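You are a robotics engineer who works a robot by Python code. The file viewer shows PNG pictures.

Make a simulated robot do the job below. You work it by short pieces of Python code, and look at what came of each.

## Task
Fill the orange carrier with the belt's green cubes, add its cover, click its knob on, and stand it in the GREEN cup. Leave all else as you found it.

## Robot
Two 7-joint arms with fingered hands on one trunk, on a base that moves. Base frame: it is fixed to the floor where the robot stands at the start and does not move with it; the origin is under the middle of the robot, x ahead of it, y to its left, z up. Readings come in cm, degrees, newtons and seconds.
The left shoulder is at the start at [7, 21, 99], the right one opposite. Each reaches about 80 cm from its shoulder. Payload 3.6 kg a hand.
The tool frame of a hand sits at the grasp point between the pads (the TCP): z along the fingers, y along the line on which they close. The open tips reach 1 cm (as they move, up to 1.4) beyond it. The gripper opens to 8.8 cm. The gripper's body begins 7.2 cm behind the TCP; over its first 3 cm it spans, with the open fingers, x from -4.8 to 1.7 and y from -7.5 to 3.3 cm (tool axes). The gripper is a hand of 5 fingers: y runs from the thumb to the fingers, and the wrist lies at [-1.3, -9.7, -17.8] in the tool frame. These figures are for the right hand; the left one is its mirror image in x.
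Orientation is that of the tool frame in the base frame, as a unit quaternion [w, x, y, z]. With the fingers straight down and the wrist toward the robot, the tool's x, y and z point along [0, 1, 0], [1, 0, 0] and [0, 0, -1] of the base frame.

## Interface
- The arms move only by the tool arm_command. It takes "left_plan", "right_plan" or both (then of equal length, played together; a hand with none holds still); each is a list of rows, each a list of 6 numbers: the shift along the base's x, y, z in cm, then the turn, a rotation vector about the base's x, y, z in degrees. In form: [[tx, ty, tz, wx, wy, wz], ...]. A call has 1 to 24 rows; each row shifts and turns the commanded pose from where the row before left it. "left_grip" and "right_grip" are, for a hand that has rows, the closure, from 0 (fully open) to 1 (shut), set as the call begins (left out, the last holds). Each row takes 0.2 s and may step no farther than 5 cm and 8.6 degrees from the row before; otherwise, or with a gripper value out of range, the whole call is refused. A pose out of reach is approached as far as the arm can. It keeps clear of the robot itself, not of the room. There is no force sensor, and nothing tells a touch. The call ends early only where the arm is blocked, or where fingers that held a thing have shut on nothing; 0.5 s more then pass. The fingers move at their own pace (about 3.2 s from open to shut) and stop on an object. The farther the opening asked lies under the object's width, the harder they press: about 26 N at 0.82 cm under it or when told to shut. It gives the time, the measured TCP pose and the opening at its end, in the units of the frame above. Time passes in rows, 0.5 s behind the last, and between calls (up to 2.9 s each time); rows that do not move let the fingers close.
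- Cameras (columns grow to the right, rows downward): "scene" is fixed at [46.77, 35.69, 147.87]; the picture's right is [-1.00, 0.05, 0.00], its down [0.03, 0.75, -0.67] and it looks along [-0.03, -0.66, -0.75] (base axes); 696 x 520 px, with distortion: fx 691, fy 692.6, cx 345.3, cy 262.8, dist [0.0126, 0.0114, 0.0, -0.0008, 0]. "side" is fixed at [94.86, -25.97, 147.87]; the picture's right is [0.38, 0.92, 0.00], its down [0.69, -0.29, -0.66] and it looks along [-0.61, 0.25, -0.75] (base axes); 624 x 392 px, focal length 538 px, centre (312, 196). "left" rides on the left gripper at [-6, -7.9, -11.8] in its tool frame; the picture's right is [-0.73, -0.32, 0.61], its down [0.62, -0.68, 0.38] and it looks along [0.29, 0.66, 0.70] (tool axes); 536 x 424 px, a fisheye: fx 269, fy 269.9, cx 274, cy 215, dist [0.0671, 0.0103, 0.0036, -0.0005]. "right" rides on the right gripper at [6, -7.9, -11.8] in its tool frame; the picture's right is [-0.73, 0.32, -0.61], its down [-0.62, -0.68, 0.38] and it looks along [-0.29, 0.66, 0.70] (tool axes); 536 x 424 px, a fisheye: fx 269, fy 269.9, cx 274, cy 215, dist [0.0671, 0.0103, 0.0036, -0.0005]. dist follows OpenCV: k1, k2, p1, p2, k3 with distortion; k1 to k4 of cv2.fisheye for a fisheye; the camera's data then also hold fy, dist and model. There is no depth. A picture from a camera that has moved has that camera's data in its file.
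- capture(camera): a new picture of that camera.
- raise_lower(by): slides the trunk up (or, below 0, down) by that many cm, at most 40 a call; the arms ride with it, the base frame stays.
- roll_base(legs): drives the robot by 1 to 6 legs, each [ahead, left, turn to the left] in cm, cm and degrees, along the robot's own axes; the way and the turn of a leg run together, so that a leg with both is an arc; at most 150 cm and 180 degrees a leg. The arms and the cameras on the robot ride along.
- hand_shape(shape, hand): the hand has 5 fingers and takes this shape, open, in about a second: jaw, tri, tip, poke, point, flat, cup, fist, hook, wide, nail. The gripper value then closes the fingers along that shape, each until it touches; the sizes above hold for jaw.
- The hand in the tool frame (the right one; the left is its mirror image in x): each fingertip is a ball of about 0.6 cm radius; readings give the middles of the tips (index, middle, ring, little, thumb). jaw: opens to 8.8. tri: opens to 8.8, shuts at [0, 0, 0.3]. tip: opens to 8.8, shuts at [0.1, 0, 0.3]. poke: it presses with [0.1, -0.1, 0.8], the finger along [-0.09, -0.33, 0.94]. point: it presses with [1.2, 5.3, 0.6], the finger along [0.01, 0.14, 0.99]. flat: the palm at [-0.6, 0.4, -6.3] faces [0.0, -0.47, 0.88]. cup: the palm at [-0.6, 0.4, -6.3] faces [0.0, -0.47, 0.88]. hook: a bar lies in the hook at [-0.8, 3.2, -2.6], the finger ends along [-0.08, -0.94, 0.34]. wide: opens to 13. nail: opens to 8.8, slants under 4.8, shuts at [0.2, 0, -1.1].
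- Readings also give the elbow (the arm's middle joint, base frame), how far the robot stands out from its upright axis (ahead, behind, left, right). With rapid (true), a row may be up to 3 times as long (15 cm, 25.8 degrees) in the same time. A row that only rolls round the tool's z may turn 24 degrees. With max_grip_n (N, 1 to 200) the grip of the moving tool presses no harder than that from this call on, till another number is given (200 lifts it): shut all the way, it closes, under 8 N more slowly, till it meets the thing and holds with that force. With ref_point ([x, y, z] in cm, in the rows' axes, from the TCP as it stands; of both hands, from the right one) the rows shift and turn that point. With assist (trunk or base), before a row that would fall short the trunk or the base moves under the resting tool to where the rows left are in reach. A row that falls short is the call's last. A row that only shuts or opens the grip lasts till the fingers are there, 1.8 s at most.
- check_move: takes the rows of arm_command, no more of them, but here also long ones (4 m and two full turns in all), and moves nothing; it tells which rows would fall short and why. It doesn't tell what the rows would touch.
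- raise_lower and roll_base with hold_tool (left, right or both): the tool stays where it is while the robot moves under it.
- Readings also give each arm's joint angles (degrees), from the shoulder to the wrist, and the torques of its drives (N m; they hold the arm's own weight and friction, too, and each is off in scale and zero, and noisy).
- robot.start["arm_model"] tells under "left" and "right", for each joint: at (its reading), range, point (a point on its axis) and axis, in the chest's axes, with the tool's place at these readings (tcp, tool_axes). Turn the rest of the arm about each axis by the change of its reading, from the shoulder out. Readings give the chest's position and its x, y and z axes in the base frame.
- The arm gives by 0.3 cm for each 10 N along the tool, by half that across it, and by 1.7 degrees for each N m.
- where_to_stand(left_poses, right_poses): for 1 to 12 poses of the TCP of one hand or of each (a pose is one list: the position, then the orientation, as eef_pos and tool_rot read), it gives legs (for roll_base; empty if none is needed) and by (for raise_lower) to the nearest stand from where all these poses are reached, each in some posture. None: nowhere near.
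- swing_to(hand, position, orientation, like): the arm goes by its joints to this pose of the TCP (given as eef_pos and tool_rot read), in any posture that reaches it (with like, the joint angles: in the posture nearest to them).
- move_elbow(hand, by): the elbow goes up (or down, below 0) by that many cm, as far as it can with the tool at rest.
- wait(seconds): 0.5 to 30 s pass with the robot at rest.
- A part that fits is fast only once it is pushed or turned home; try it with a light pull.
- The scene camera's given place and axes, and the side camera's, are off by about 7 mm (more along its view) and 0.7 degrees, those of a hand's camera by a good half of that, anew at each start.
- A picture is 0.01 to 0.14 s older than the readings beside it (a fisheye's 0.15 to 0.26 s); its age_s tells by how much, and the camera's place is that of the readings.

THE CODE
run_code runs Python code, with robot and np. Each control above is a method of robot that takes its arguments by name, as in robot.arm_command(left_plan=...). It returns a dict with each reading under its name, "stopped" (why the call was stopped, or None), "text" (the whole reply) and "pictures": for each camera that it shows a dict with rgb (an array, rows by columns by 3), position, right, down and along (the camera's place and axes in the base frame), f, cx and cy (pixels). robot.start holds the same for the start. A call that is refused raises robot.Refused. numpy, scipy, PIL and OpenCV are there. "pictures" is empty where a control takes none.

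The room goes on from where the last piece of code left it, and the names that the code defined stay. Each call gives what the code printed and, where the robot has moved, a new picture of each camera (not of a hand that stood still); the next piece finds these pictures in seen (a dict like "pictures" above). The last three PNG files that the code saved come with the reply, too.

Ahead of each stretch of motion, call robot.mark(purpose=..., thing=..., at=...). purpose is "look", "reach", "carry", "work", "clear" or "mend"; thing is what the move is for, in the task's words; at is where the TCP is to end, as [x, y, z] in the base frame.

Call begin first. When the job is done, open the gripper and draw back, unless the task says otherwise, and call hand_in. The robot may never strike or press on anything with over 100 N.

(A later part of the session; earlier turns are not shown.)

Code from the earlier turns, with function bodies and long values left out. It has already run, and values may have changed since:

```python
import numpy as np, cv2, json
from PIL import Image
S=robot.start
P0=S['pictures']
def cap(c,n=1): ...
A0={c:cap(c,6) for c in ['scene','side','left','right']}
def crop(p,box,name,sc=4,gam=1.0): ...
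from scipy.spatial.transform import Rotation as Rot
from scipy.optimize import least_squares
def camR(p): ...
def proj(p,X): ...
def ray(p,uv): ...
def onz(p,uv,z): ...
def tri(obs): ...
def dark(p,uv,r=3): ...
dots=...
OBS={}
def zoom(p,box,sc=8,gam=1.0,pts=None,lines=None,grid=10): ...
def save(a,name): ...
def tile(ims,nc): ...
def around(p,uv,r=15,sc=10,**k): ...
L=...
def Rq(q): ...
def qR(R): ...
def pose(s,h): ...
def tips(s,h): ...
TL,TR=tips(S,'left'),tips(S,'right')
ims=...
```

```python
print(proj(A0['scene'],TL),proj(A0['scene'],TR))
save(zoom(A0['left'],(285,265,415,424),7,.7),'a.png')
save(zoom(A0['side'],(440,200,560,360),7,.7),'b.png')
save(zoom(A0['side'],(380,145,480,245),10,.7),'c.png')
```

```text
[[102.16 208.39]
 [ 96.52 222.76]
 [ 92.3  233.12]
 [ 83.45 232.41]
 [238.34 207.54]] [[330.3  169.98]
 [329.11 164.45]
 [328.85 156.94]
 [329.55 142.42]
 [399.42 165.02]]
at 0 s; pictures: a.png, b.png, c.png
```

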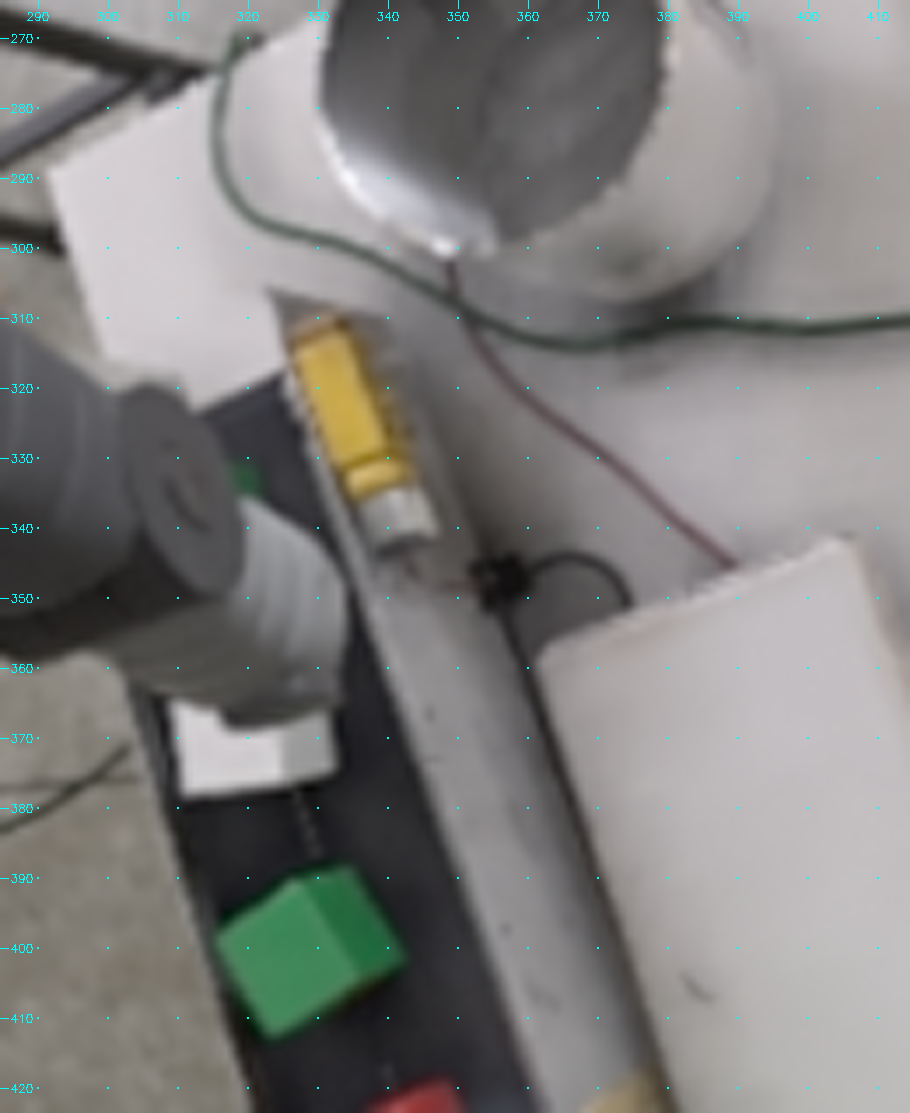

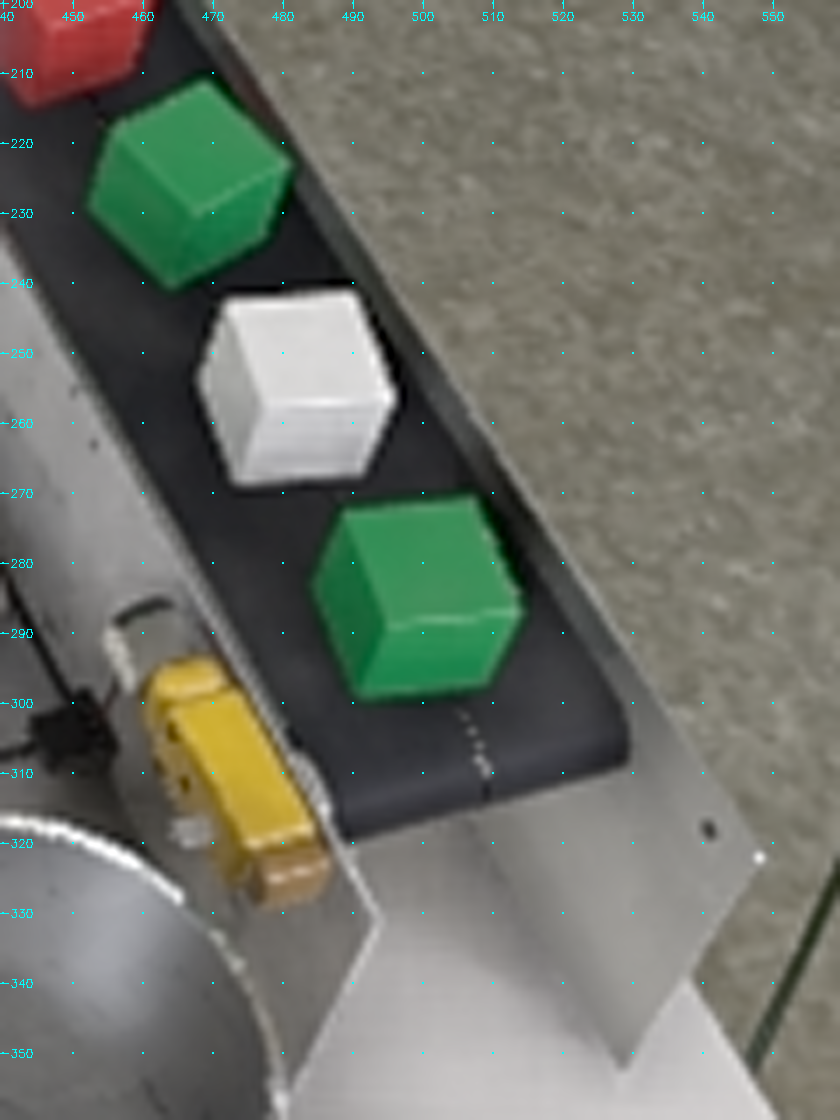

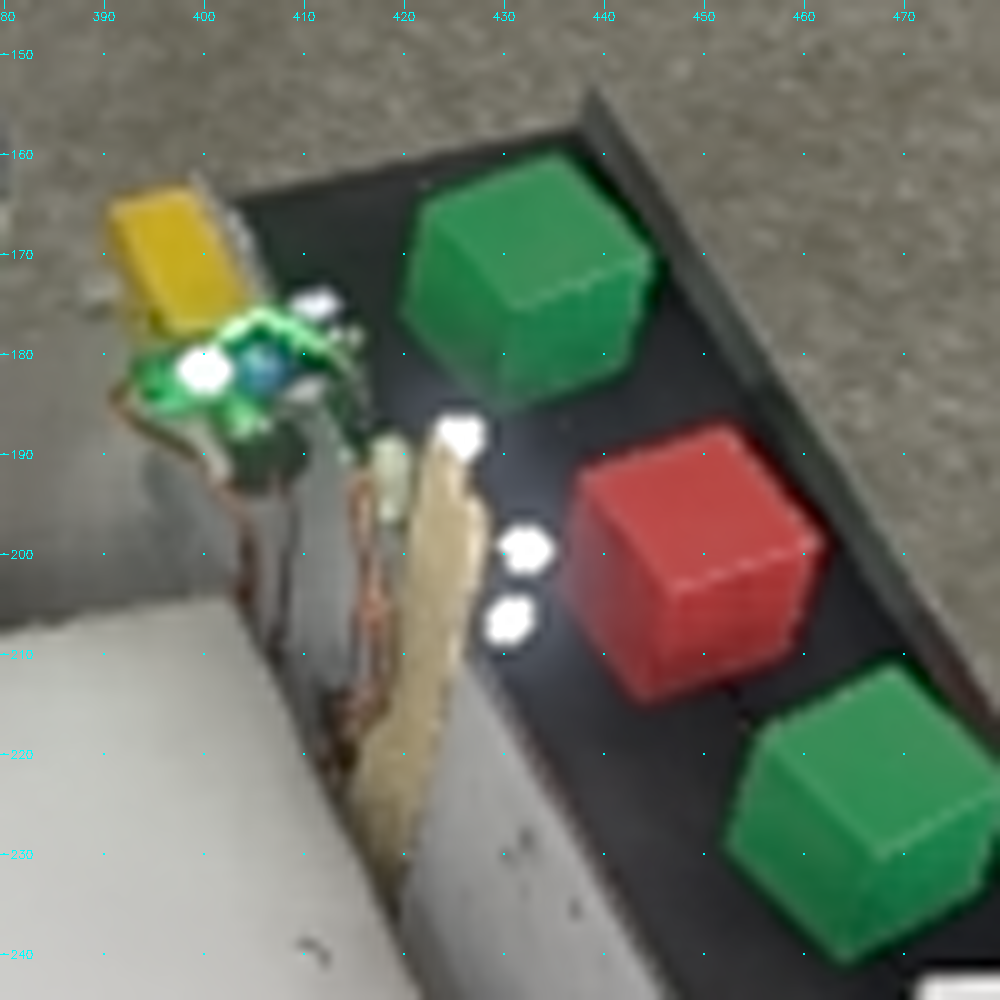

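```python
V={}   # views
PAR={}; PRI={}
def par(n,v,s=None):
    PAR[n]=np.atleast_1d(np.array(v,float)).copy()
    PRI[n]=(PAR[n].copy(),np.ones_like(PAR[n])*(np.array(s,float) if s is not None else 100.))
for c in ['scene','side']: par('cam_'+c,np.zeros(6),[.6,.6,.6,.6,.6,1.0])
for c in ['left','right']: par('cam_'+c,np.zeros(6),[.35,.35,.35,.3,.3,.45])
def addview(n,c,p,s=None):
    V[n]=dict(p); V[n]['cam']=c; V[n]['R0']=camR(p); V[n]['p0']=np.array(p['position'],float); V[n]['s']=s
    if c in('left','right'): par('v_'+n,np.zeros(6),[.06,.06,.06,.04,.04,.04])
def cam(n,P=None):
    P=P or PAR; v=V[n]; d=P['cam_'+v['cam']]+(P['v_'+n] if 'v_'+n in P else 0)
    R=v['R0']@cv2.Rodrigues(np.radians(d[:3]))[0]
    q=dict(v); q['position']=v['p0']+v['R0']@d[3:]; q['right'],q['down'],q['along']=R.T; return q
for c in A0: addview(c+'0',c,A0[c],S)
TERMS={}   # name -> (fn(P)->res)
def addpt(name,obs,z=None,sig=.4):
    if name not in PAR:
        X,_=tri([(cam(v),np.array(uv)) for v,uv in obs.items()]); par(name,X)
    for v,uv in obs.items():
        TERMS[name+'@'+v]=(lambda P,v=v,uv=np.array(uv,float):(proj(cam(v,P),P[name])[0]-uv)/sig)
    if z: TERMS[name+'@z']=lambda P:(P[name][2:]-P[z])/.02
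class Spy(dict):
    def __getitem__(s,k): s.used.add(k); return dict.__getitem__(s,k)
COV={}
def solve(free=None,iters=8,terms=None):
    T={k:f for k,f in TERMS.items() if terms is None or terms(k)}
    dep={}
    for k,f in T.items():
        s=Spy(PAR); s.used=set(); f(s); dep[k]=[n for n in s.used if free is None or n in free]
    names=sorted({n for d in dep.values() for n in d}); off={}; N=0
    for n in names: off[n]=N; N+=len(PAR[n])
    for it in range(iters):
        H=np.zeros((N,N)); g=np.zeros(N)
        for n in names:
            m,s=PRI[n]; i=np.arange(off[n],off[n]+len(m)); H[i,i]+=1/s**2; g[i]+=(PAR[n]-m)/s**2
        for k,f in T.items():
            if not dep[k]: continue
            r=f(PAR); J=[]; idx=[]
            if len(r)==0: continue
            for n in dep[k]:
                for j in range(len(PAR[n])):
                    PAR[n][j]+=1e-4; J.append((f(PAR)-r)/1e-4); PAR[n][j]-=1e-4; idx.append(off[n]+j)
            J=np.array(J).T; w=1/(1+(r/getattr(f,'c',2.5))**2)
            H[np.ix_(idx,idx)]+=J.T@(J*w[:,None]); g[idx]+=J.T@(r*w)
        d=-np.linalg.solve(H,g)
        for n in names: PAR[n]+=d[off[n]:off[n]+len(PAR[n])]
        if np.abs(d).max()<2e-3: break
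    C=np.linalg.inv(H)
    for n in names: COV[n]=np.sqrt(np.diag(C)[off[n]:off[n]+len(PAR[n])])
def show(*ns):
    for n in PAR:
        if any(n.startswith(x) for x in ns): print(n,PAR[n],'+-',COV.get(n))
par('zt',67)
for k in OBS: addpt(k,{c+'0':uv for c,uv in OBS[k].items()},'zt',.2)
addpt('tFR',{'scene0':(126.5,290.8),'left0':(473.7,173.6),'right0':(239.8,105.2)},'zt')
addpt('tNR',{'scene0':(482.4,306.5),'side0':(183.3,221.3)},'zt')
addpt('post',{'scene0':(301.4,308.3),'side0':(262.2,272.5),'left0':(519.6,304.7),'right0':(64,29.2)})
addpt('tube',{'scene0':(136.8,368.9),'left0':(421.4,234.4),'right0':(157.8,5.5)},sig=.25)
addpt('g2a',{'side0':(481.6,222.7),'left0':(315,399)})
addpt('g2b',{'side0':(468.8,210.9),'left0':(323.3,413.3)})
addpt('g2c',{'side0':(467.7,230.2),'left0':(327.2,390.2)})
addpt('g2d',{'side0':(464.1,241.3),'left0':(334.7,388)})
addpt('g2e',{'side0':(451.8,229.1),'left0':(342.7,401.7)})
addpt('wa',{'side0':(490.1,241),'left0':(310.4,378.8)})
addpt('mark',{'side0':(411,239.6),'left0':(384.2,406)})
addpt('rail',{'side0':(494,331),'left0':(322.6,305.6)})
# fingertips, loosely
def fixpt(name,v,X,uv,sig): TERMS[name+'@'+v]=lambda P:(proj(cam(v,P),X)[0]-np.array(uv))/sig
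fixpt('li','side0',TL[0],(424,134),2); fixpt('lt','side0',TL[4],(381.5,76),3); fixpt('ri','side0',TR[0],(92.5,289),1.5)
fixpt('rr','scene0',TR[2],(322.5,153),3)
del TERMS['rr@scene0']
fixpt('lt','scene0',TL[4],(223.5,183),6)
for i,(a,b) in enumerate([((287,208),(264.5,207)),((302,221.5),(250,220)),((319,231.5),(233,229.5))]):
    fixpt('f%d'%i,'right0',TR[i],a,2.5); fixpt('f%d'%i,'left0',TL[i],b,2.5)
solve(); show('')
for k,f in TERMS.items(): print(k,f(PAR),end='; ')
```

```text
cam_scene [-0.87  0.2   0.51  0.63  0.8   1.  ] +- [0.21 0.22 0.17 0.31 0.31 0.28]
cam_side [ 0.36 -0.16  0.29 -0.2   0.15 -0.17] +- [0.25 0.21 0.17 0.28 0.3  0.25]
cam_left [ 0.31 -0.09  0.2  -0.16  0.08 -0.13] +- [0.21 0.22 0.16 0.13 0.12 0.19]
cam_right [-0.17 -0.42 -0.23  0.14 -0.14  0.67] +- [0.23 0.18 0.19 0.11 0.12 0.17]
v_left0 [ 0.01 -0.    0.01 -0.    0.   -0.  ] +- [0.06 0.06 0.06 0.04 0.04 0.04]
v_right0 [-0.   -0.01 -0.01  0.   -0.    0.01] +- [0.06 0.06 0.06 0.04 0.04 0.04]
zt [65.99] +- [0.25]
d1 [47.34 -4.4  65.98] +- [0.16 0.13 0.25]
d2 [53.06 -3.54 65.99] +- [0.16 0.13 0.25]
d3 [53.39  0.48 65.99] +- [0.17 0.14 0.25]
tFR [ 75.45 -30.25  65.99] +- [0.24 0.15 0.25]
tNR [ 23.11 -24.33  65.99] +- [0.21 0.17 0.25]
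post [ 48.95 -15.84  78.69] +- [0.13 0.1  0.17]
tube [ 69.34 -11.17  74.22] +- [0.18 0.12 0.22]
g2a [53.13 21.41 77.78] +- [0.19 0.24 0.31]
g2b [50.11 20.9  77.8 ] +- [0.19 0.25 0.32]
g2c [53.64 18.3  77.88] +- [0.18 0.22 0.29]
g2d [53.65 18.3  74.84] +- [0.19 0.23 0.31]
g2e [50.65 17.8  74.96] +- [0.19 0.23 0.32]
wa [56.91 20.51 77.84] +- [0.19 0.23 0.29]
mark [46.46 12.96 69.36] +- [0.19 0.21 0.36]
rail [69.47 13.23 74.65] +- [0.2  0.19 0.27]
d1@scene0 [-0.05  0.03]; d1@side0 [ 0.12 -0.76]; d1@left0 [ 0.08 -0.63]; d1@z [-0.19]; d2@scene0 [-0.16 -0.02]; d2@side0 [0.03 0.19]; d2@left0 [0.19 0.19]; d2@right0 [-0.15 -0.  ]; d2@z [0.04]; d3@scene0 [ 0.28 -0.19]; d3@side0 [0.61 0.27]; d3@left0 [ 0.03 -0.36]; d3@right0 [-0.22  0.18]; d3@z [0.12]; tFR@scene0 [-0.14 -0.02]; tFR@left0 [ 0.27 -0.32]; tFR@right0 [-0.42  0.01]; tFR@z [0.01]; tNR@scene0 [-0.07  0.15]; tNR@side0 [-0.17 -0.08]; tNR@z [0.01]; post@scene0 [0.38 0.46]; post@side0 [-0.2   0.09]; post@left0 [0.16 0.5 ]; post@right0 [ 0.62 -0.21]; tube@scene0 [-0.16 -0.08]; tube@left0 [0.06 0.57]; tube@right0 [0.23 0.04]; g2a@side0 [-0.18  0.11]; g2a@left0 [-0.24  0.07]; g2b@side0 [ 0.09 -0.05]; g2b@left0 [ 0.1  -0.03]; g2c@side0 [-0.3   0.17]; g2c@left0 [-0.37  0.1 ]; g2d@side0 [-0.67  0.33]; g2d@left0 [-0.87  0.21]; g2e@side0 [ 0.08 -0.04]; g2e@left0 [ 0.1  -0.03]; wa@side0 [ 0.75 -0.44]; wa@left0 [ 1.1  -0.27]; mark@side0 [-0.31  0.1 ]; mark@left0 [-0.34  0.07]; rail@side0 [-0.43  0.2 ]; rail@left0 [-0.68  0.18]; li@side0 [-0.07 -0.03]; lt@side0 [ 0.13 -0.16]; ri@side0 [-0.22  0.23]; lt@scene0 [0.06 0.42]; f0@right0 [0.36 0.16]; f0@left0 [-0.42  0.29]; f1@right0 [-0.21 -0.51]; f1@left0 [-0.14 -0.35]; f2@right0 [-0.56  0.07]; f2@left0 [ 0.72 -0.11];
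at 0 s; pictures: none, as the robot has not moved
```

```python
from scipy.ndimage import map_coordinates
def Rz(a): a=np.radians(a); return np.array([[np.cos(a),-np.sin(a),0],[np.sin(a),np.cos(a),0],[0,0,1]])
def RV(v): return cv2.Rodrigues(np.radians(np.array(v,float)))[0]
EDG={}
def addedge(name,v,fn,rng=1.5,thr=6,sig=.5,mask=None,feat=None,pol=0):
    # fn(P,campos,eps)-> Nx3 points (eps moves them along the curve)
    c=cam(v); a=proj(c,fn(PAR,c['position'],0)); b=proj(c,fn(PAR,c['position'],1e-3))
    t=b-a; t/=np.linalg.norm(t,axis=1)[:,None]+1e-12; n=np.stack([t[:,1],-t[:,0]],1)
    s=np.arange(-rng-1.5,rng+1.501,.1); im=V[v]['rgb'].astype(float)
    if feat is not None: im=feat(im)[:,:,None]
    q=a[:,None,:]+s[None,:,None]*n[:,None,:]
    pr=np.stack([map_coordinates(im[:,:,k],[q[...,1],q[...,0]],order=3,mode='nearest') for k in range(im.shape[2])],2)
    d=pr[:,10:]-pr[:,:-10]; s2=s[5:-5]
    g=np.linalg.norm(d,axis=2) if pol==0 else np.clip(pol*d[:,:,0],0,None)
    ok=[];uv=[]
    H,W=im.shape[:2]
    for i in range(len(a)):
        j=np.argmax(g[i,10:-10])+10
        good=g[i,j]>thr and 10<j<len(s2)-11 and 1<a[i,0]<W-2 and 1<a[i,1]<H-2
        w=np.clip(g[i,j-10:j+11]-.6*g[i,j],0,None); o=(w*s2[j-10:j+11]).sum()/(w.sum()+1e-9)
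        e=a[i]+o*n[i]
        if mask is not None and not mask(e): good=False
        ok.append(good); uv.append(e)
    ok=np.array(ok); uv=np.array(uv)[ok]; n=n[ok]
    def f(P):
        c=cam(v,P); return ((proj(c,fn(P,c['position'],0)[ok])-uv)*n).sum(1)/sig if ok.any() else np.zeros(0)
    f.c=1.0
    TERMS[name+'@'+v]=f; EDG[name+'@'+v]=(v,fn,uv)
def segs(fS,k=6,m=.15):
    # fS(P)-> list of (A,B)
    def fn(P,cp,e):
        t=np.linspace(m,1-m,k)[:,None]+e
        return np.concatenate([A+(B-A)*t for A,B in fS(P)])
    return fn
def circ(fC,a0=0,a1=360,k=24,rel=True):
    # fC(P)->(centre,radius[,R]); angles from the direction toward the camera
    def fn(P,cp,e):
        o=fC(P); C,r=o[0],o[1]; R=o[2] if len(o)>2 else np.eye(3)
        d=R.T@(cp-C); b=np.arctan2(d[1],d[0]) if rel else 0
        a=b+np.radians(np.linspace(a0,a1,k,endpoint=(a1-a0)<360))+e
        return C+(r*np.stack([np.cos(a),np.sin(a),0*a],1))@R.T
    return fn
def cyl(fC,k=8,sides=(1,-1)):
    # fC(P)->(A,B,r): silhouette lines
    def fn(P,cp,e):
        A,B,r=fC(P); ax=(B-A)/np.linalg.norm(B-A); d=cp-A; d=d-ax*(d@ax); D=np.linalg.norm(d); d/=D; s=np.cross(ax,d)
        t=np.linspace(0,1,k)[:,None]
        return np.concatenate([A+(B-A)*(t+e*g)+r*(d*r/D+g*s*np.sqrt(1-(r/D)**2)) for g in sides])
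    return fn
CE=[]  # cube edges with adjoining face normals
for ax in range(3):
    o=[i for i in range(3) if i!=ax]
    for s1 in(-1,1):
        for s2 in(-1,1):
            A=np.zeros(3);A[o[0]]=s1;A[o[1]]=s2;B=A.copy();A[ax]=-1;B[ax]=1
            CE.append((A/2,B/2,np.eye(3)[o[0]]*s1,np.eye(3)[o[1]]*s2))
def cube_edges(fpose,v,inner=True):
    C,R=fpose(PAR); cp=R.T@(cam(v)['position']-C); a=PAR['a'][0]; E=[]
    for A,B,n1,n2 in CE:
        f1=cp@n1>a/2; f2=cp@n2>a/2
        if (f1!=f2) or (inner and f1 and f2): E.append((A,B))
    def fS(P):
        C,R=fpose(P); a=P['a'][0]; return [(C+R@A*a,C+R@B*a) for A,B in E]
    return fS
par('a',3.05,.3); par('zb',74.8)
def beltpose(n): return lambda P:(np.array([P[n][0],P[n][1],P['zb'][0]+P['a'][0]/2]),Rz(P[n][2]))
cs=cam('side0')
tops={'G1':[(421.5,165),(435.5,159.7),(445,170.5),(431,175.7)],'RD':[(437.5,191.5),(452,187),(462,198.5),(446.5,203.8)],
'G2':[(455.5,218),(468.8,210.9),(481.6,222.7),(467.7,230.2)],'WH':[(472,242),(490.1,241),(496,256),(477,257.3)],'G3':[(488.5,272),(507.5,270.5),(514.5,286.5),(495,288.3)]}
for n,q in tops.items():
    X=onz(cs,q,77.83); d=X[2]+X[3]-X[0]-X[1]; par(n,[*X.mean(0)[:2],np.degrees(np.arctan2(d[1],d[0]))])
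# round things
par('car',[48.95,-15.84,90]); par('card',[4.9,.3,.5,12.7],[1,.2,.2,1])   # disc r, thickness, post r, post height
par('cov',[69.34,-11.17]); par('covd',[4.6,.2,1.0,8.2,.6],[1,.15,.3,1,.2])
def carC(P,h): return np.array([P['car'][0],P['car'][1],P['zt'][0]+h])
def covC(P,h): return np.array([P['cov'][0],P['cov'][1],P['zt'][0]+h])
def fit_round(v,carrier=True,cover=True,mask=None,rng=1.5):
    if carrier:
        addedge('carF',v,circ(lambda P:(carC(P,P['card'][1]),P['card'][0]),100,260,16),rng,mask=mask)
        addedge('carN',v,circ(lambda P:(carC(P,0),P['card'][0]),-80,80,16),rng,mask=mask)
        addedge('carP',v,cyl(lambda P:(carC(P,5),carC(P,12),P['card'][2])),rng,mask=mask)
    if cover:
        addedge('covF',v,circ(lambda P:(covC(P,P['covd'][1]),P['covd'][0]),100,260,16),rng,mask=mask)
        addedge('covN',v,circ(lambda P:(covC(P,0),P['covd'][0]),-80,80,16),rng,mask=mask)
        addedge('covP',v,cyl(lambda P:(covC(P,1),covC(P,7.8),P['covd'][2])),rng,mask=mask)
        addedge('covH',v,circ(lambda P:(covC(P,P['covd'][3]),P['covd'][4]),0,360,10),1.,mask=mask)
TERMS['post@tie']=lambda P:(P['post']-carC(P,P['card'][3]))/.01
TERMS['tube@tie']=lambda P:(P['tube']-covC(P,P['covd'][3]))/.01
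par('cupd',[5.7,77.5]); 
for n,ob in {'cupG':{'scene0':(101,470),'side0':(441,350),'left0':(355,274)},'cupW':{'scene0':(472,380),'side0':(283,175)},'cupR':{'scene0':(477,490),'side0':(352,161)}}.items():
    X,_=tri([(cam(v),np.array(uv)) for v,uv in ob.items()]); print(n,X); par(n,X[:2])
def rim(n): return circ(lambda P:(np.array([P[n][0],P[n][1],P['cupd'][1]]),P['cupd'][0]),0,360,24)
for it in range(3):
    for n in tops: addedge(n,'side0',segs(cube_edges(beltpose(n),'side0'),4))
    addedge('G2','left0',segs(cube_edges(beltpose('G2'),'left0'),4))
    for v in ['scene0','side0','left0','right0']: fit_round(v,cover=v!='side0',rng=3 if it==0 else 1.5)
    solve()
show('cam','z','a','G','RD','WH','car','cov')
def overlay(v,box,sc,gam=.7,only=None,extra=None):
    c=cam(v); pts=[];L=[]
    for k,(vv,fn,uv) in EDG.items():
        if vv==v and k in TERMS and (only is None or k.startswith(only)):
            pts+=list(uv); a=proj(c,fn(PAR,c['position'],-.08)); b=proj(c,fn(PAR,c['position'],.08)); L+=[np.array([x,y]) for x,y in zip(a,b)]
    if extra is not None: L+=[proj(c,x) for x in extra]
    return zoom(V[v],box,sc,gam,pts=pts,lines=L)
def ortho(v,cx,cy,z,r=6,res=60,gam=.8):
    # plan view: x up, y to the left
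    g=np.arange(-r,r,1/res); X=np.stack([cx-g[:,None]+0*g[None,:],cy-g[None,:]+0*g[:,None],z+0*g[:,None]+0*g[None,:]],2)
    uv=proj(cam(v),X.reshape(-1,3)).reshape(len(g),len(g),2).astype(np.float32)
    a=cv2.remap((255*(V[v]['rgb']/255.)**gam).astype(np.float32),uv[...,0],uv[...,1],cv2.INTER_CUBIC); a=np.clip(a,0,255).astype(np.uint8)
    for i in range(-int(r),int(r)+1):
        for j in range(-int(r),int(r)+1):
            y=int((r+i)*res);x=int((r+j)*res); a[max(y-1,0):y+1,max(x-1,0):x+1]=(0,255,255)
    return a
zt=PAR['zt'][0]
save(tile([ortho(v,*PAR['car'][:2],zt+1.1,6,45) for v in ['scene0','side0','left0','right0']],2),'a.png')
save(tile([overlay('scene0',(110,355,195,440),6),overlay('scene0',(265,300,350,400),6),overlay('right0',(10,20,105,160),4),overlay('right0',(105,0,175,70),7)],2),'b.png')
save(tile([around(V['scene0'],(371,354),22,12,gam=.5),around(V['side0'],(250,269),22,12,gam=.5),around(V['right0'],(10,160),22,12,gam=.5),around(V['left0'],(526,352),22,12,gam=.5)],2),'c.png')
```

```text
cupG [70.05  3.23 77.5 ]
cupW [29.58 -5.28 77.59]
cupR [31.39  7.72 77.85]
cam_scene [-0.88  0.25  0.45  0.56  0.76  1.01] +- [0.14 0.14 0.13 0.22 0.23 0.23]
cam_side [ 0.27 -0.28  0.27 -0.04  0.03 -0.08] +- [0.18 0.16 0.14 0.22 0.24 0.2 ]
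cam_left [ 0.33  0.06  0.21 -0.2   0.1  -0.04] +- [0.16 0.16 0.13 0.11 0.1  0.16]
cam_right [-0.28 -0.46 -0.26  0.16 -0.16  0.67] +- [0.17 0.11 0.15 0.1  0.1  0.15]
zt [65.96] +- [0.2]
a [3.] +- [0.02]
zb [75.02] +- [0.21]
G1 [38.91 20.54  2.37] +- [0.17 0.19 1.25]
RD [45.92 19.57 -1.19] +- [0.16 0.18 1.16]
G2 [51.96 19.41  7.23] +- [0.14 0.17 0.8 ]
WH [ 58.02  18.33 -17.59] +- [0.14 0.17 0.94]
G3 [ 63.83  17.52 -16.02] +- [0.14 0.17 0.94]
car [ 48.94 -15.84  90.  ] +- [  0.11   0.08 100.  ]
card [ 4.62  0.45  0.48 12.71] +- [0.02 0.04 0.01 0.08]
cov [ 69.33 -11.23] +- [0.14 0.1 ]
covd [4.36 0.4  0.86 8.2  0.5 ] +- [0.02 0.05 0.01 0.04 0.02]
at 0 s; pictures: a.png, b.png, c.png
```

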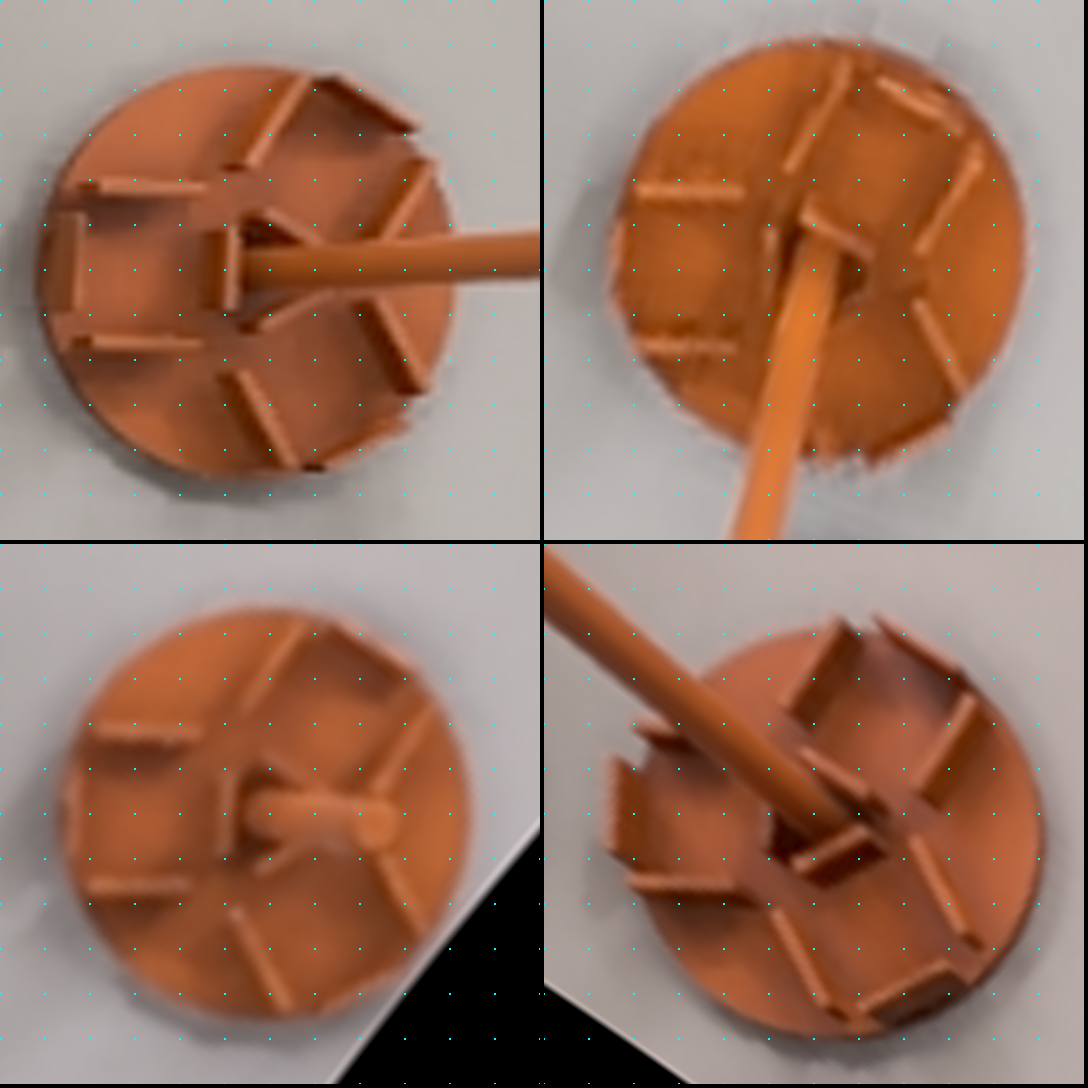

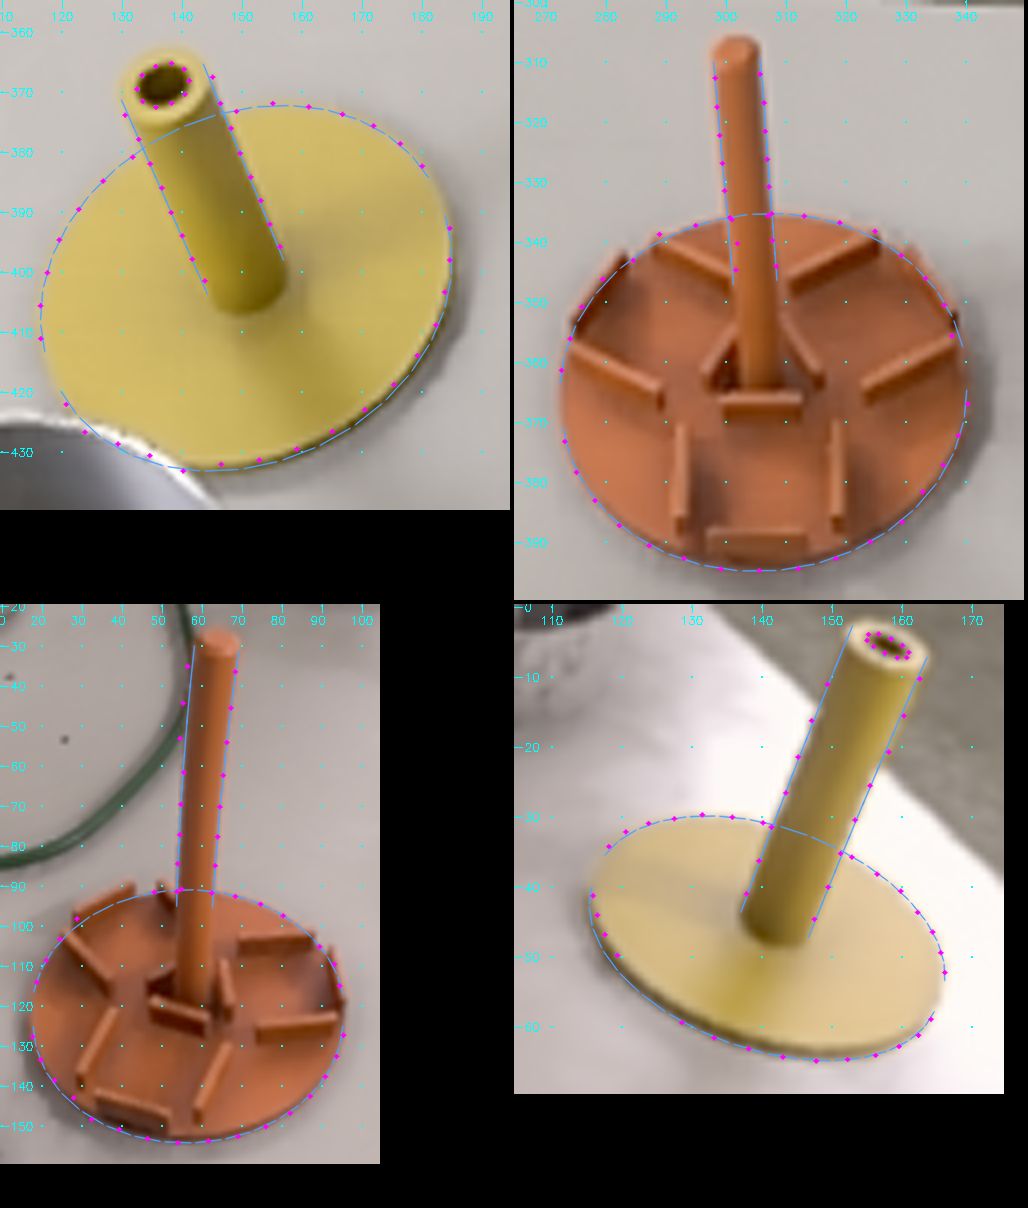

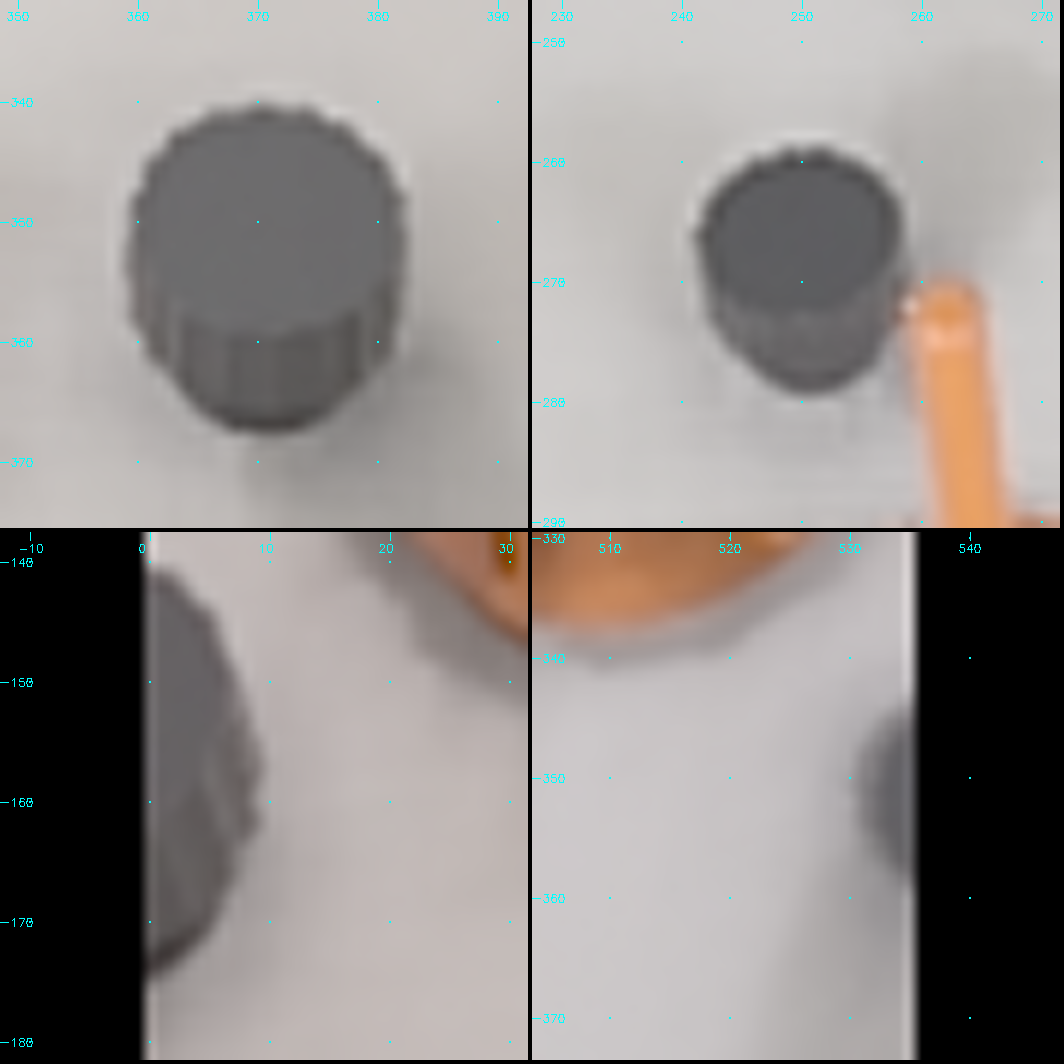

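```python
par('wall',[2.6,1.73,1.4,1.2],[.5,.3,.5,.3])  # pocket radius, wall mid offset, top height, side half length
def wallseg(P,k,w):
    rc,o,h,hl=P['wall']; R=Rz(P['car'][2]+120*k); C=carC(P,h)
    A,B={'i':([rc-o,-.9,0],[rc-o,.9,0]),'o':([rc+o,-1.1,0],[rc+o,1.1,0]),'p':([rc-hl,o,0],[rc+hl,o,0]),'m':([rc-hl,-o,0],[rc+hl,-o,0])}[w]
    return C+R@A,C+R@B
def addwall(v,k,w,uvs,sig=.25):
    uvs=np.array(uvs,float)
    def f(P):
        a,b=proj(cam(v,P),np.array(wallseg(P,k,w))); t=(b-a)/np.linalg.norm(b-a); return (uvs-a)@np.array([t[1],-t[0]])/sig
    TERMS['wall%d%s@%s'%(k,w,v)]=f
c8=lambda *q:[(265+(x+.5)/8-.5,298+(y+.5)/8-.5) for x,y in q]; c6=lambda *q:[((x+.5)/6-.5,(y+.5)/6-.5) for x,y in q]
for k,w,q in [(0,'m',c8((222,585),(218,705))),(0,'p',c8((430,578),(431,703))),(0,'i',c8((275,548),(382,547))),(0,'o',c8((258,728),(392,727))),
 (2,'p',c8((78,478),(197,531))),(2,'m',c8((188,337),(290,380))),(2,'o',c8((78,443),(145,353))),
 (1,'m',c8((465,528),(586,465))),(1,'p',c8((365,385),(482,330))),(1,'o',c8((523,346),(588,433)))]: addwall('scene0',k,w,q)
for k,w,q in [(1,'i',c6((287,713),(373,737))),(1,'o',c6((205,850),(314,882))),(1,'m',c6((230,728),(178,823))),(1,'p',c6((403,781),(356,877))),
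 (2,'p',c6((417,623),(530,613))),(2,'m',c6((445,755),(563,738))),(2,'o',c6((557,637),(575,710))),(2,'i',c6((393,655),(405,720))),
 (0,'p',c6((156,610),(224,688))),(0,'o',c6((173,582),(260,537)))]: addwall('right0',k,w,q)
par('carb',.1,.4)  # underside of disc
def fit_round(v,carrier=True,cover=True,mask=None,rng=1.5):
    if carrier:
        addedge('carF',v,circ(lambda P:(carC(P,P['card'][1]),P['card'][0]),100,260,16),rng,mask=mask)
        addedge('carN',v,circ(lambda P:(carC(P,P['carb'][0]),P['card'][0]),-80,80,16),rng,mask=mask)
        addedge('carP',v,cyl(lambda P:(carC(P,5),carC(P,12),P['card'][2])),rng,mask=mask)
    if cover:
        addedge('covF',v,circ(lambda P:(covC(P,P['covd'][1]),P['covd'][0]),100,260,16),rng,mask=mask)
        addedge('covN',v,circ(lambda P:(covC(P,P['covb'][0]),P['covd'][0]),-80,80,16),rng,mask=mask)
        addedge('covP',v,cyl(lambda P:(covC(P,1),covC(P,7.8),P['covd'][2])),rng,mask=mask)
        addedge('covH',v,circ(lambda P:(covC(P,P['covd'][3]),P['covd'][4]),0,360,10),1.,mask=mask)
par('covb',.1,.4); PRI['card'][1][1]=.5; PRI['covd'][1][1]=.5
X,_=tri([(cam('scene0'),np.array((370.8,349.7))),(cam('side0'),np.array((249.8,265.6)))]); print(X,_)
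par('knob',X[:2]); par('knobd',[1.55,X[2]-zt,1.8,1.0],[.3,.5,.5,.3])  # head r, height, head thickness, collar r
def knC(P,h): return np.array([P['knob'][0],P['knob'][1],P['zt'][0]+h])
def fit_knob(v,rng=1.5,mask=None):
    addedge('knT',v,circ(lambda P:(knC(P,P['knobd'][1]),P['knobd'][0]),90,270,16),rng,mask=mask)
    addedge('knS',v,cyl(lambda P:(knC(P,P['knobd'][1]-1.1),knC(P,P['knobd'][1]-.1),P['knobd'][0]),4),rng,mask=mask)
    addedge('knB',v,circ(lambda P:(knC(P,0),P['knobd'][3]),-35,35,7),rng,mask=mask)
for it in range(3):
    for v in ['scene0','side0','left0','right0']: fit_round(v,cover=v!='side0')
    for v in ['scene0','side0']: fit_knob(v)
    solve()
for it in range(3):
    for v in ['scene0','side0','left0']: addedge('cupG',v,rim('cupG'),3 if it==0 else 1.5,sig=1.2)
    for v in ['scene0','side0']: addedge('cupW',v,rim('cupW'),3 if it==0 else 1.5,sig=1.2); addedge('cupR',v,rim('cupR'),3 if it==0 else 1.5,sig=1.2)
    solve(free=['cupG','cupW','cupR','cupd'])
solve()
show('cam','z','a','G','RD','WH','car','cov','wall','kn','cup')
W=[np.array(wallseg(PAR,k,w)) for k in range(3) for w in 'iopm']
save(tile([overlay('scene0',(265,325,390,400),7,extra=W),overlay('right0',(10,85,105,160),7,extra=W)],1),'a.png')
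save(tile([overlay('scene0',(40,410,180,520),4),overlay('side0',(390,305,495,392),5),overlay('left0',(320,240,405,315),6),overlay('scene0',(415,335,540,445),4)],2),'b.png')
```

```text
[ 40.15 -15.93  68.79] [array([-0. ,  0.1]), array([-0., -0.])]
cam_scene [-0.8   0.17  0.54  0.64  0.88  1.12] +- [0.12 0.13 0.13 0.21 0.21 0.22]
cam_side [ 0.17 -0.27  0.27 -0.06 -0.08 -0.08] +- [0.15 0.15 0.14 0.2  0.21 0.2 ]
cam_left [ 0.38  0.02  0.17 -0.19  0.1  -0.05] +- [0.15 0.16 0.13 0.11 0.1  0.15]
cam_right [-0.19 -0.43 -0.19  0.15 -0.14  0.74] +- [0.17 0.11 0.15 0.1  0.1  0.15]
zt [65.98] +- [0.19]
a [3.] +- [0.02]
zb [75.03] +- [0.2]
G1 [38.97 20.5   2.37] +- [0.16 0.18 1.24]
RD [45.98 19.53 -1.19] +- [0.15 0.17 1.16]
G2 [52.01 19.38  7.27] +- [0.14 0.16 0.8 ]
WH [ 58.06  18.3  -17.59] +- [0.14 0.16 0.94]
G3 [ 63.87  17.5  -16.02] +- [0.14 0.16 0.94]
car [ 49.   -15.86  87.84] +- [0.1  0.08 0.22]
card [ 4.62  0.45  0.47 12.69] +- [0.02 0.05 0.01 0.08]
cov [ 69.36 -11.24] +- [0.13 0.09]
covd [4.39 0.42 0.86 8.24 0.49] +- [0.02 0.06 0.01 0.05 0.02]
cupd [ 5.23 77.65] +- [0.03 0.16]
cupG [70.03  3.29] +- [0.14 0.12]
cupW [29.58 -5.38] +- [0.13 0.12]
cupR [31.34  7.79] +- [0.14 0.14]
wall [2.66 1.71 1.23 1.23] +- [0.01 0.01 0.03 0.29]
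carb [0.02] +- [0.05]
covb [0.4] +- [0.05]
knob [ 40.21 -15.98] +- [0.1  0.09]
knobd [1.55 2.73 1.8  1.08] +- [0.02 0.06 0.5  0.03]
at 0 s; pictures: a.png, b.png
```

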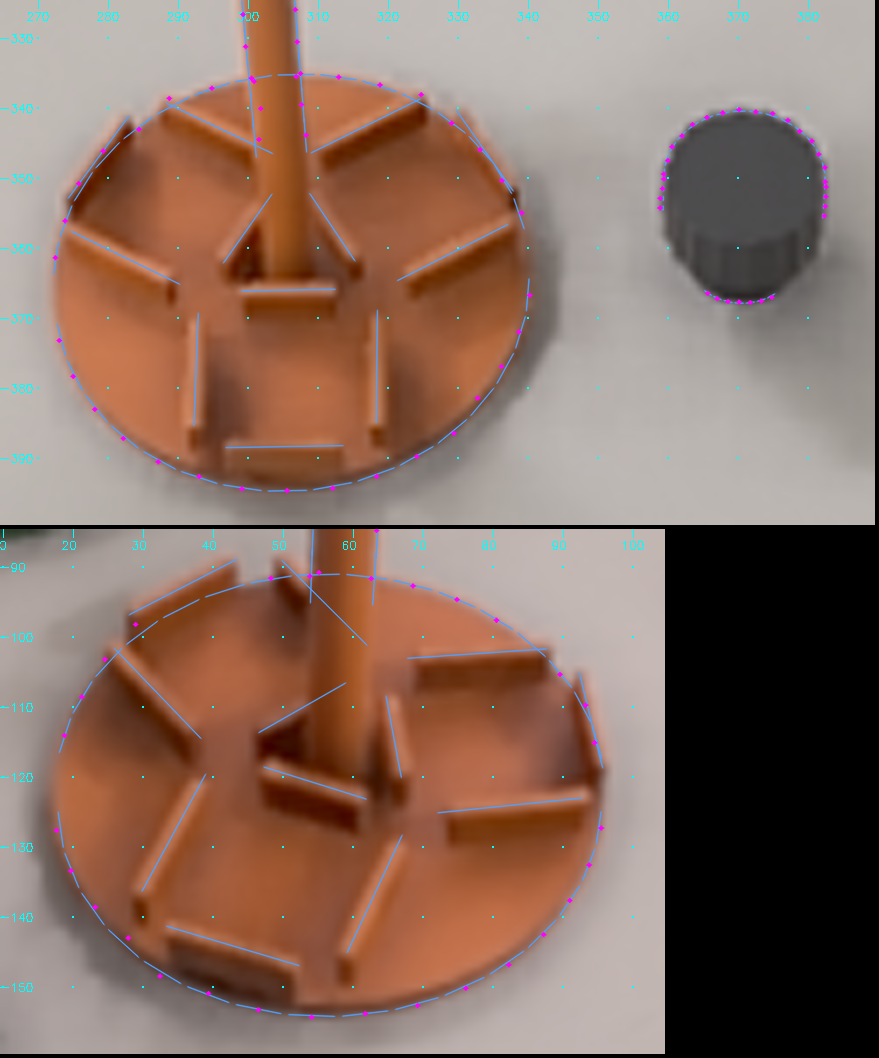

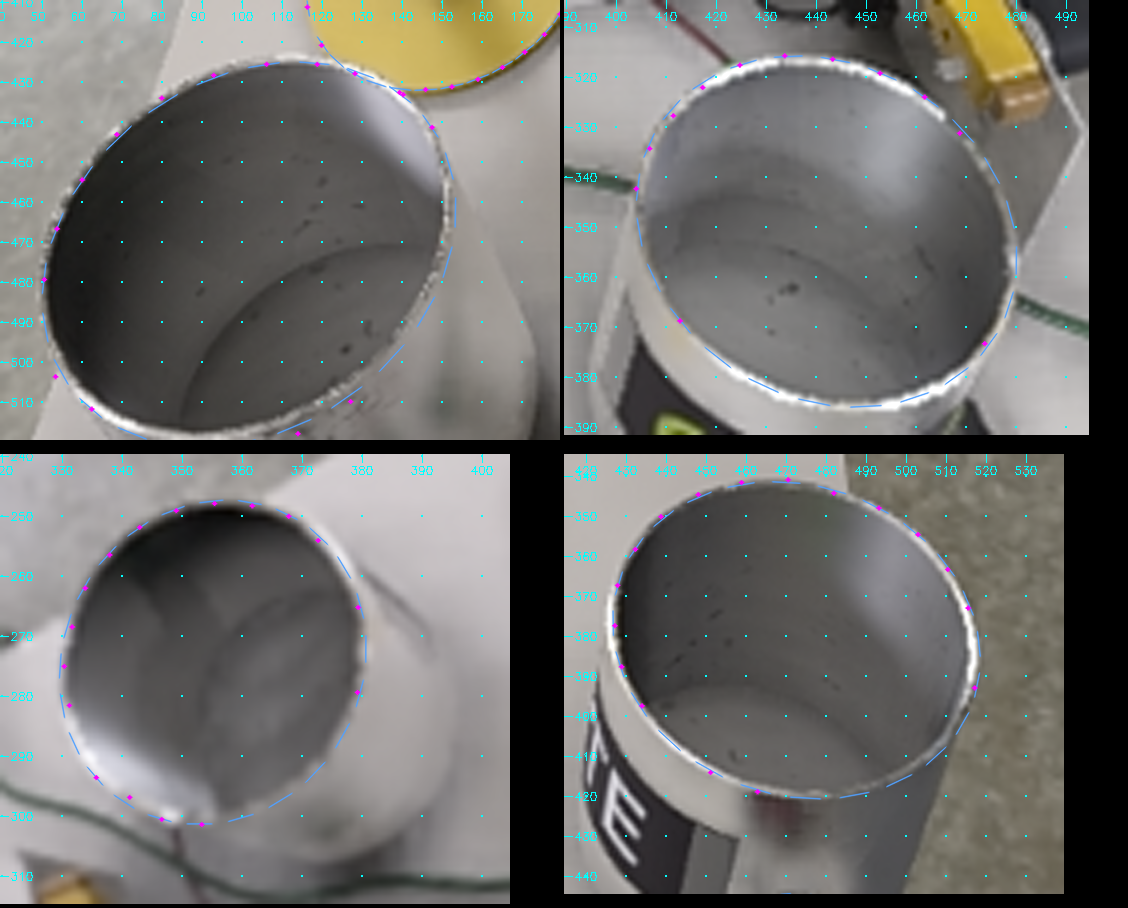

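```python
AM=S['arm_model']
def fk(h,q):
    m=AM[h]; R=np.eye(3); t=np.zeros(3); pts=[]
    for i in range(7):
        p=np.array(m['point'][i]); a=np.array(m['axis'][i]); a=a/np.linalg.norm(a)
        pts.append(R@p+t); Ri=RV(a*(q[i]-m['at'][i])); t=t+R@(p-Ri@p); R=R@Ri
    return R@np.array(m['tcp'])+t,R@np.array(m['tool_axes']).T,np.array(pts)
R0=np.array([[0,1,0],[1,0,0],[0,0,-1.]]).T
def ori(yaw,lean=0,pitch=0):
    # lean>0: wrist leans toward the tool's +x (left at yaw 0)
    return Rz(yaw)@RV([-lean,0,0])@RV([0,-pitch,0])@R0
def ik(h,X,R,q0,dz=0,w=.02):
    m=AM[h]; lo,hi=np.array(m['range']).T; ch=np.array(S['chest position'])+[0,0,dz]; mid=(lo+hi)/2; hw=(hi-lo)/2
    def f(q):
        t,Rr,_=fk(h,q); return np.r_[t+ch-X,Rot.from_matrix(Rr@R.T).as_rotvec()*30,w*((q-mid)/hw)**4*5,.0003*(q-q0)]
    r=least_squares(f,np.clip(q0,lo+.1,hi-.1),bounds=(lo,hi),max_nfev=60)
    return r.x,np.linalg.norm(r.fun[:6]),fk(h,r.x)[2][3]+ch
def pocket(k): return carC(PAR,PAR['card'][1]+1.5)+Rz(PAR['car'][2]+120*k)@[PAR['wall'][0],0,0]
tests=[('left','G1',[39,20.5,77],ori(2,8)),('left','G2',[52,19.4,77],ori(7,8)),('left','G3',[63.9,17.5,77],ori(-16,8)),('left','G2b',[52,19.4,77],ori(-83,8)),
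('left','p0',pocket(0),ori(-2,8)),('left','p2',pocket(2),ori(-122,8)),
('right','G1',[39,20.5,77],ori(2,-8)),('right','G1b',[39,20.5,77],ori(92,-8)),('right','G2',[52,19.4,77],ori(7,-8)),('right','G2b',[52,19.4,77],ori(97,-8)),('right','G3b',[63.9,17.5,77],ori(74,-8)),
('right','p1',pocket(1),ori(-62,-8)),('right','p2',pocket(2),ori(58,-8)),('right','cov',[69.4,-11.2,72.5],ori(10)),('right','covup',[49,-15.9,87],ori(10)),
('right','knob',[40.2,-16,68.3],ori(20)),('right','cupup',[70,3.3,92],ori(20)),('right','cup',[70,3.3,79.5],ori(20))]
for dz in (0,10):
    print('dz',dz)
    for h,n,X,R in tests:
        q,e,el=ik(h,np.array(X),R,np.array(AM[h]['at']),dz); print(h,n,q.round(0),round(e,2),el.round(0))
for h in AM:
    q=np.array(AM[h]['at'])
    for e in (2,10,20,30,40,144):
        q[3]=e; p=fk(h,q)[2]; print(h,e,np.linalg.norm(p[5]-p[1]).round(2),end='; ')
```

```text
dz 0
left G1 [ 49.  73. -58. 144.  46. -75.  74.] 1.2 [17. 50. 93.]
left G2 [  97.   58. -107.  120.   51.  -62.   84.] 0.0 [ 26.  46. 100.]
left G3 [ 86.  43. -92.  83.  77. -48.  31.] 0.0 [31. 40. 97.]
left G2b [ 90.  51. -98.  84. 126. -65. -57.] 0.0 [29. 43. 99.]
left p0 [  89.   -2. -114.   90.   47.  -65.  111.] 0.0 [38. 17. 97.]
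left p2 [ 75. -23. -90.  15. 119. -80. -87.] 2.42 [33.  6. 92.]
right G1 [-66. 147.  68. 136.  55. -54. 116.] 21.68 [ 32. -35. 109.]
right G1b [-66. 147.  63. 124. 115. -21. -14.] 18.81 [ 32. -36. 109.]
right G2 [-66. 147.  64. 122.  56. -43. 102.] 21.47 [ 32. -36. 109.]
right G2b [-66. 147.  61. 111. 137. -26. -44.] 21.96 [ 32. -36. 109.]
right G3b [-66. 147.  59. 102. 128. -21. -23.] 23.85 [ 32. -36. 109.]
right p1 [ 109.   21. -140.  117.   64.  -76.  166.] 0.0 [ 36. -30. 106.]
right p2 [-66. 142.  29.  98. 164. -18. -63.] 1.52 [ 31. -39. 107.]
right cov [-66. 147.  43.  92.  69. -27.  67.] 9.6 [ 32. -36. 108.]
right covup [-43. 134.  45. 124.  75. -50.  72.] 0.0 [ 24. -42. 115.]
right knob [ 56.  64. -84. 136.  30. -64.  62.] 0.0 [ 21. -47.  90.]
right cupup [-66. 147.  72.  91.  82. -45.  47.] 13.54 [ 32. -35. 109.]
right cup [-66. 147.  58.  97.  72. -33.  59.] 15.58 [ 32. -36. 109.]
dz 10
left G1 [ 62.  72. -96. 139.  21. -62.  90.] 0.0 [ 18.  49. 103.]
left G2 [ 74.  56. -98. 113.  35. -58.  86.] 0.0 [ 26.  45. 103.]
left G3 [ 72.  40. -88.  76.  69. -41.  29.] 0.0 [ 31.  39. 101.]
left G2b [ 74.  47. -91.  77. 120. -61. -64.] 0.0 [ 29.  42. 102.]
left p0 [  66.   -1. -106.   78.   28.  -65.  102.] 0.0 [35. 18. 96.]
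left p2 [ 65. -23. -90.  13. 114. -72. -93.] 4.81 [32.  6. 98.]
right G1 [-66. 147.  55. 136.  43. -47. 122.] 25.4 [ 32. -36. 119.]
right G1b [-66. 147.  53. 127. 110. -13. -16.] 22.9 [ 32. -36. 119.]
right G2 [-66. 147.  53. 123.  45. -38. 110.] 25.34 [ 32. -36. 119.]
right G2b [-66. 147.  52. 114. 140. -19. -52.] 25.75 [ 32. -36. 118.]
right G3b [-66. 147.  50. 106. 130. -13. -28.] 27.62 [ 32. -36. 118.]
right p1 [  88.   22. -136.  105.   50.  -79.  166.] 0.0 [ 36. -31. 106.]
right p2 [ 45.  45. -66.  83.  89. -47. -35.] 0.0 [ 25. -41.  94.]
right cov [-66. 147.  33.  96.  49. -20.  89.] 15.12 [ 32. -36. 118.]
right covup [-55. 138.  39. 125.  52. -45.  90.] 0.0 [ 28. -40. 121.]
right knob [ 17.  53. -55. 123.  17. -58.  47.] 0.0 [ 15. -44.  90.]
right cupup [-66. 147.  61.  96.  75. -35.  56.] 14.92 [ 32. -36. 119.]
right cup [-66. 147.  48. 101.  59. -25.  72.] 19.31 [ 32. -36. 118.]
left 2 59.9; left 10 60.08; left 20 59.91; left 30 59.27; left 40 58.19; left 144 24.06; right 2 59.88; right 10 60.07; right 20 59.9; right 30 59.26; right 40 58.18; right 144 24.06;
at 0 s; pictures: none, as the robot has not moved
```

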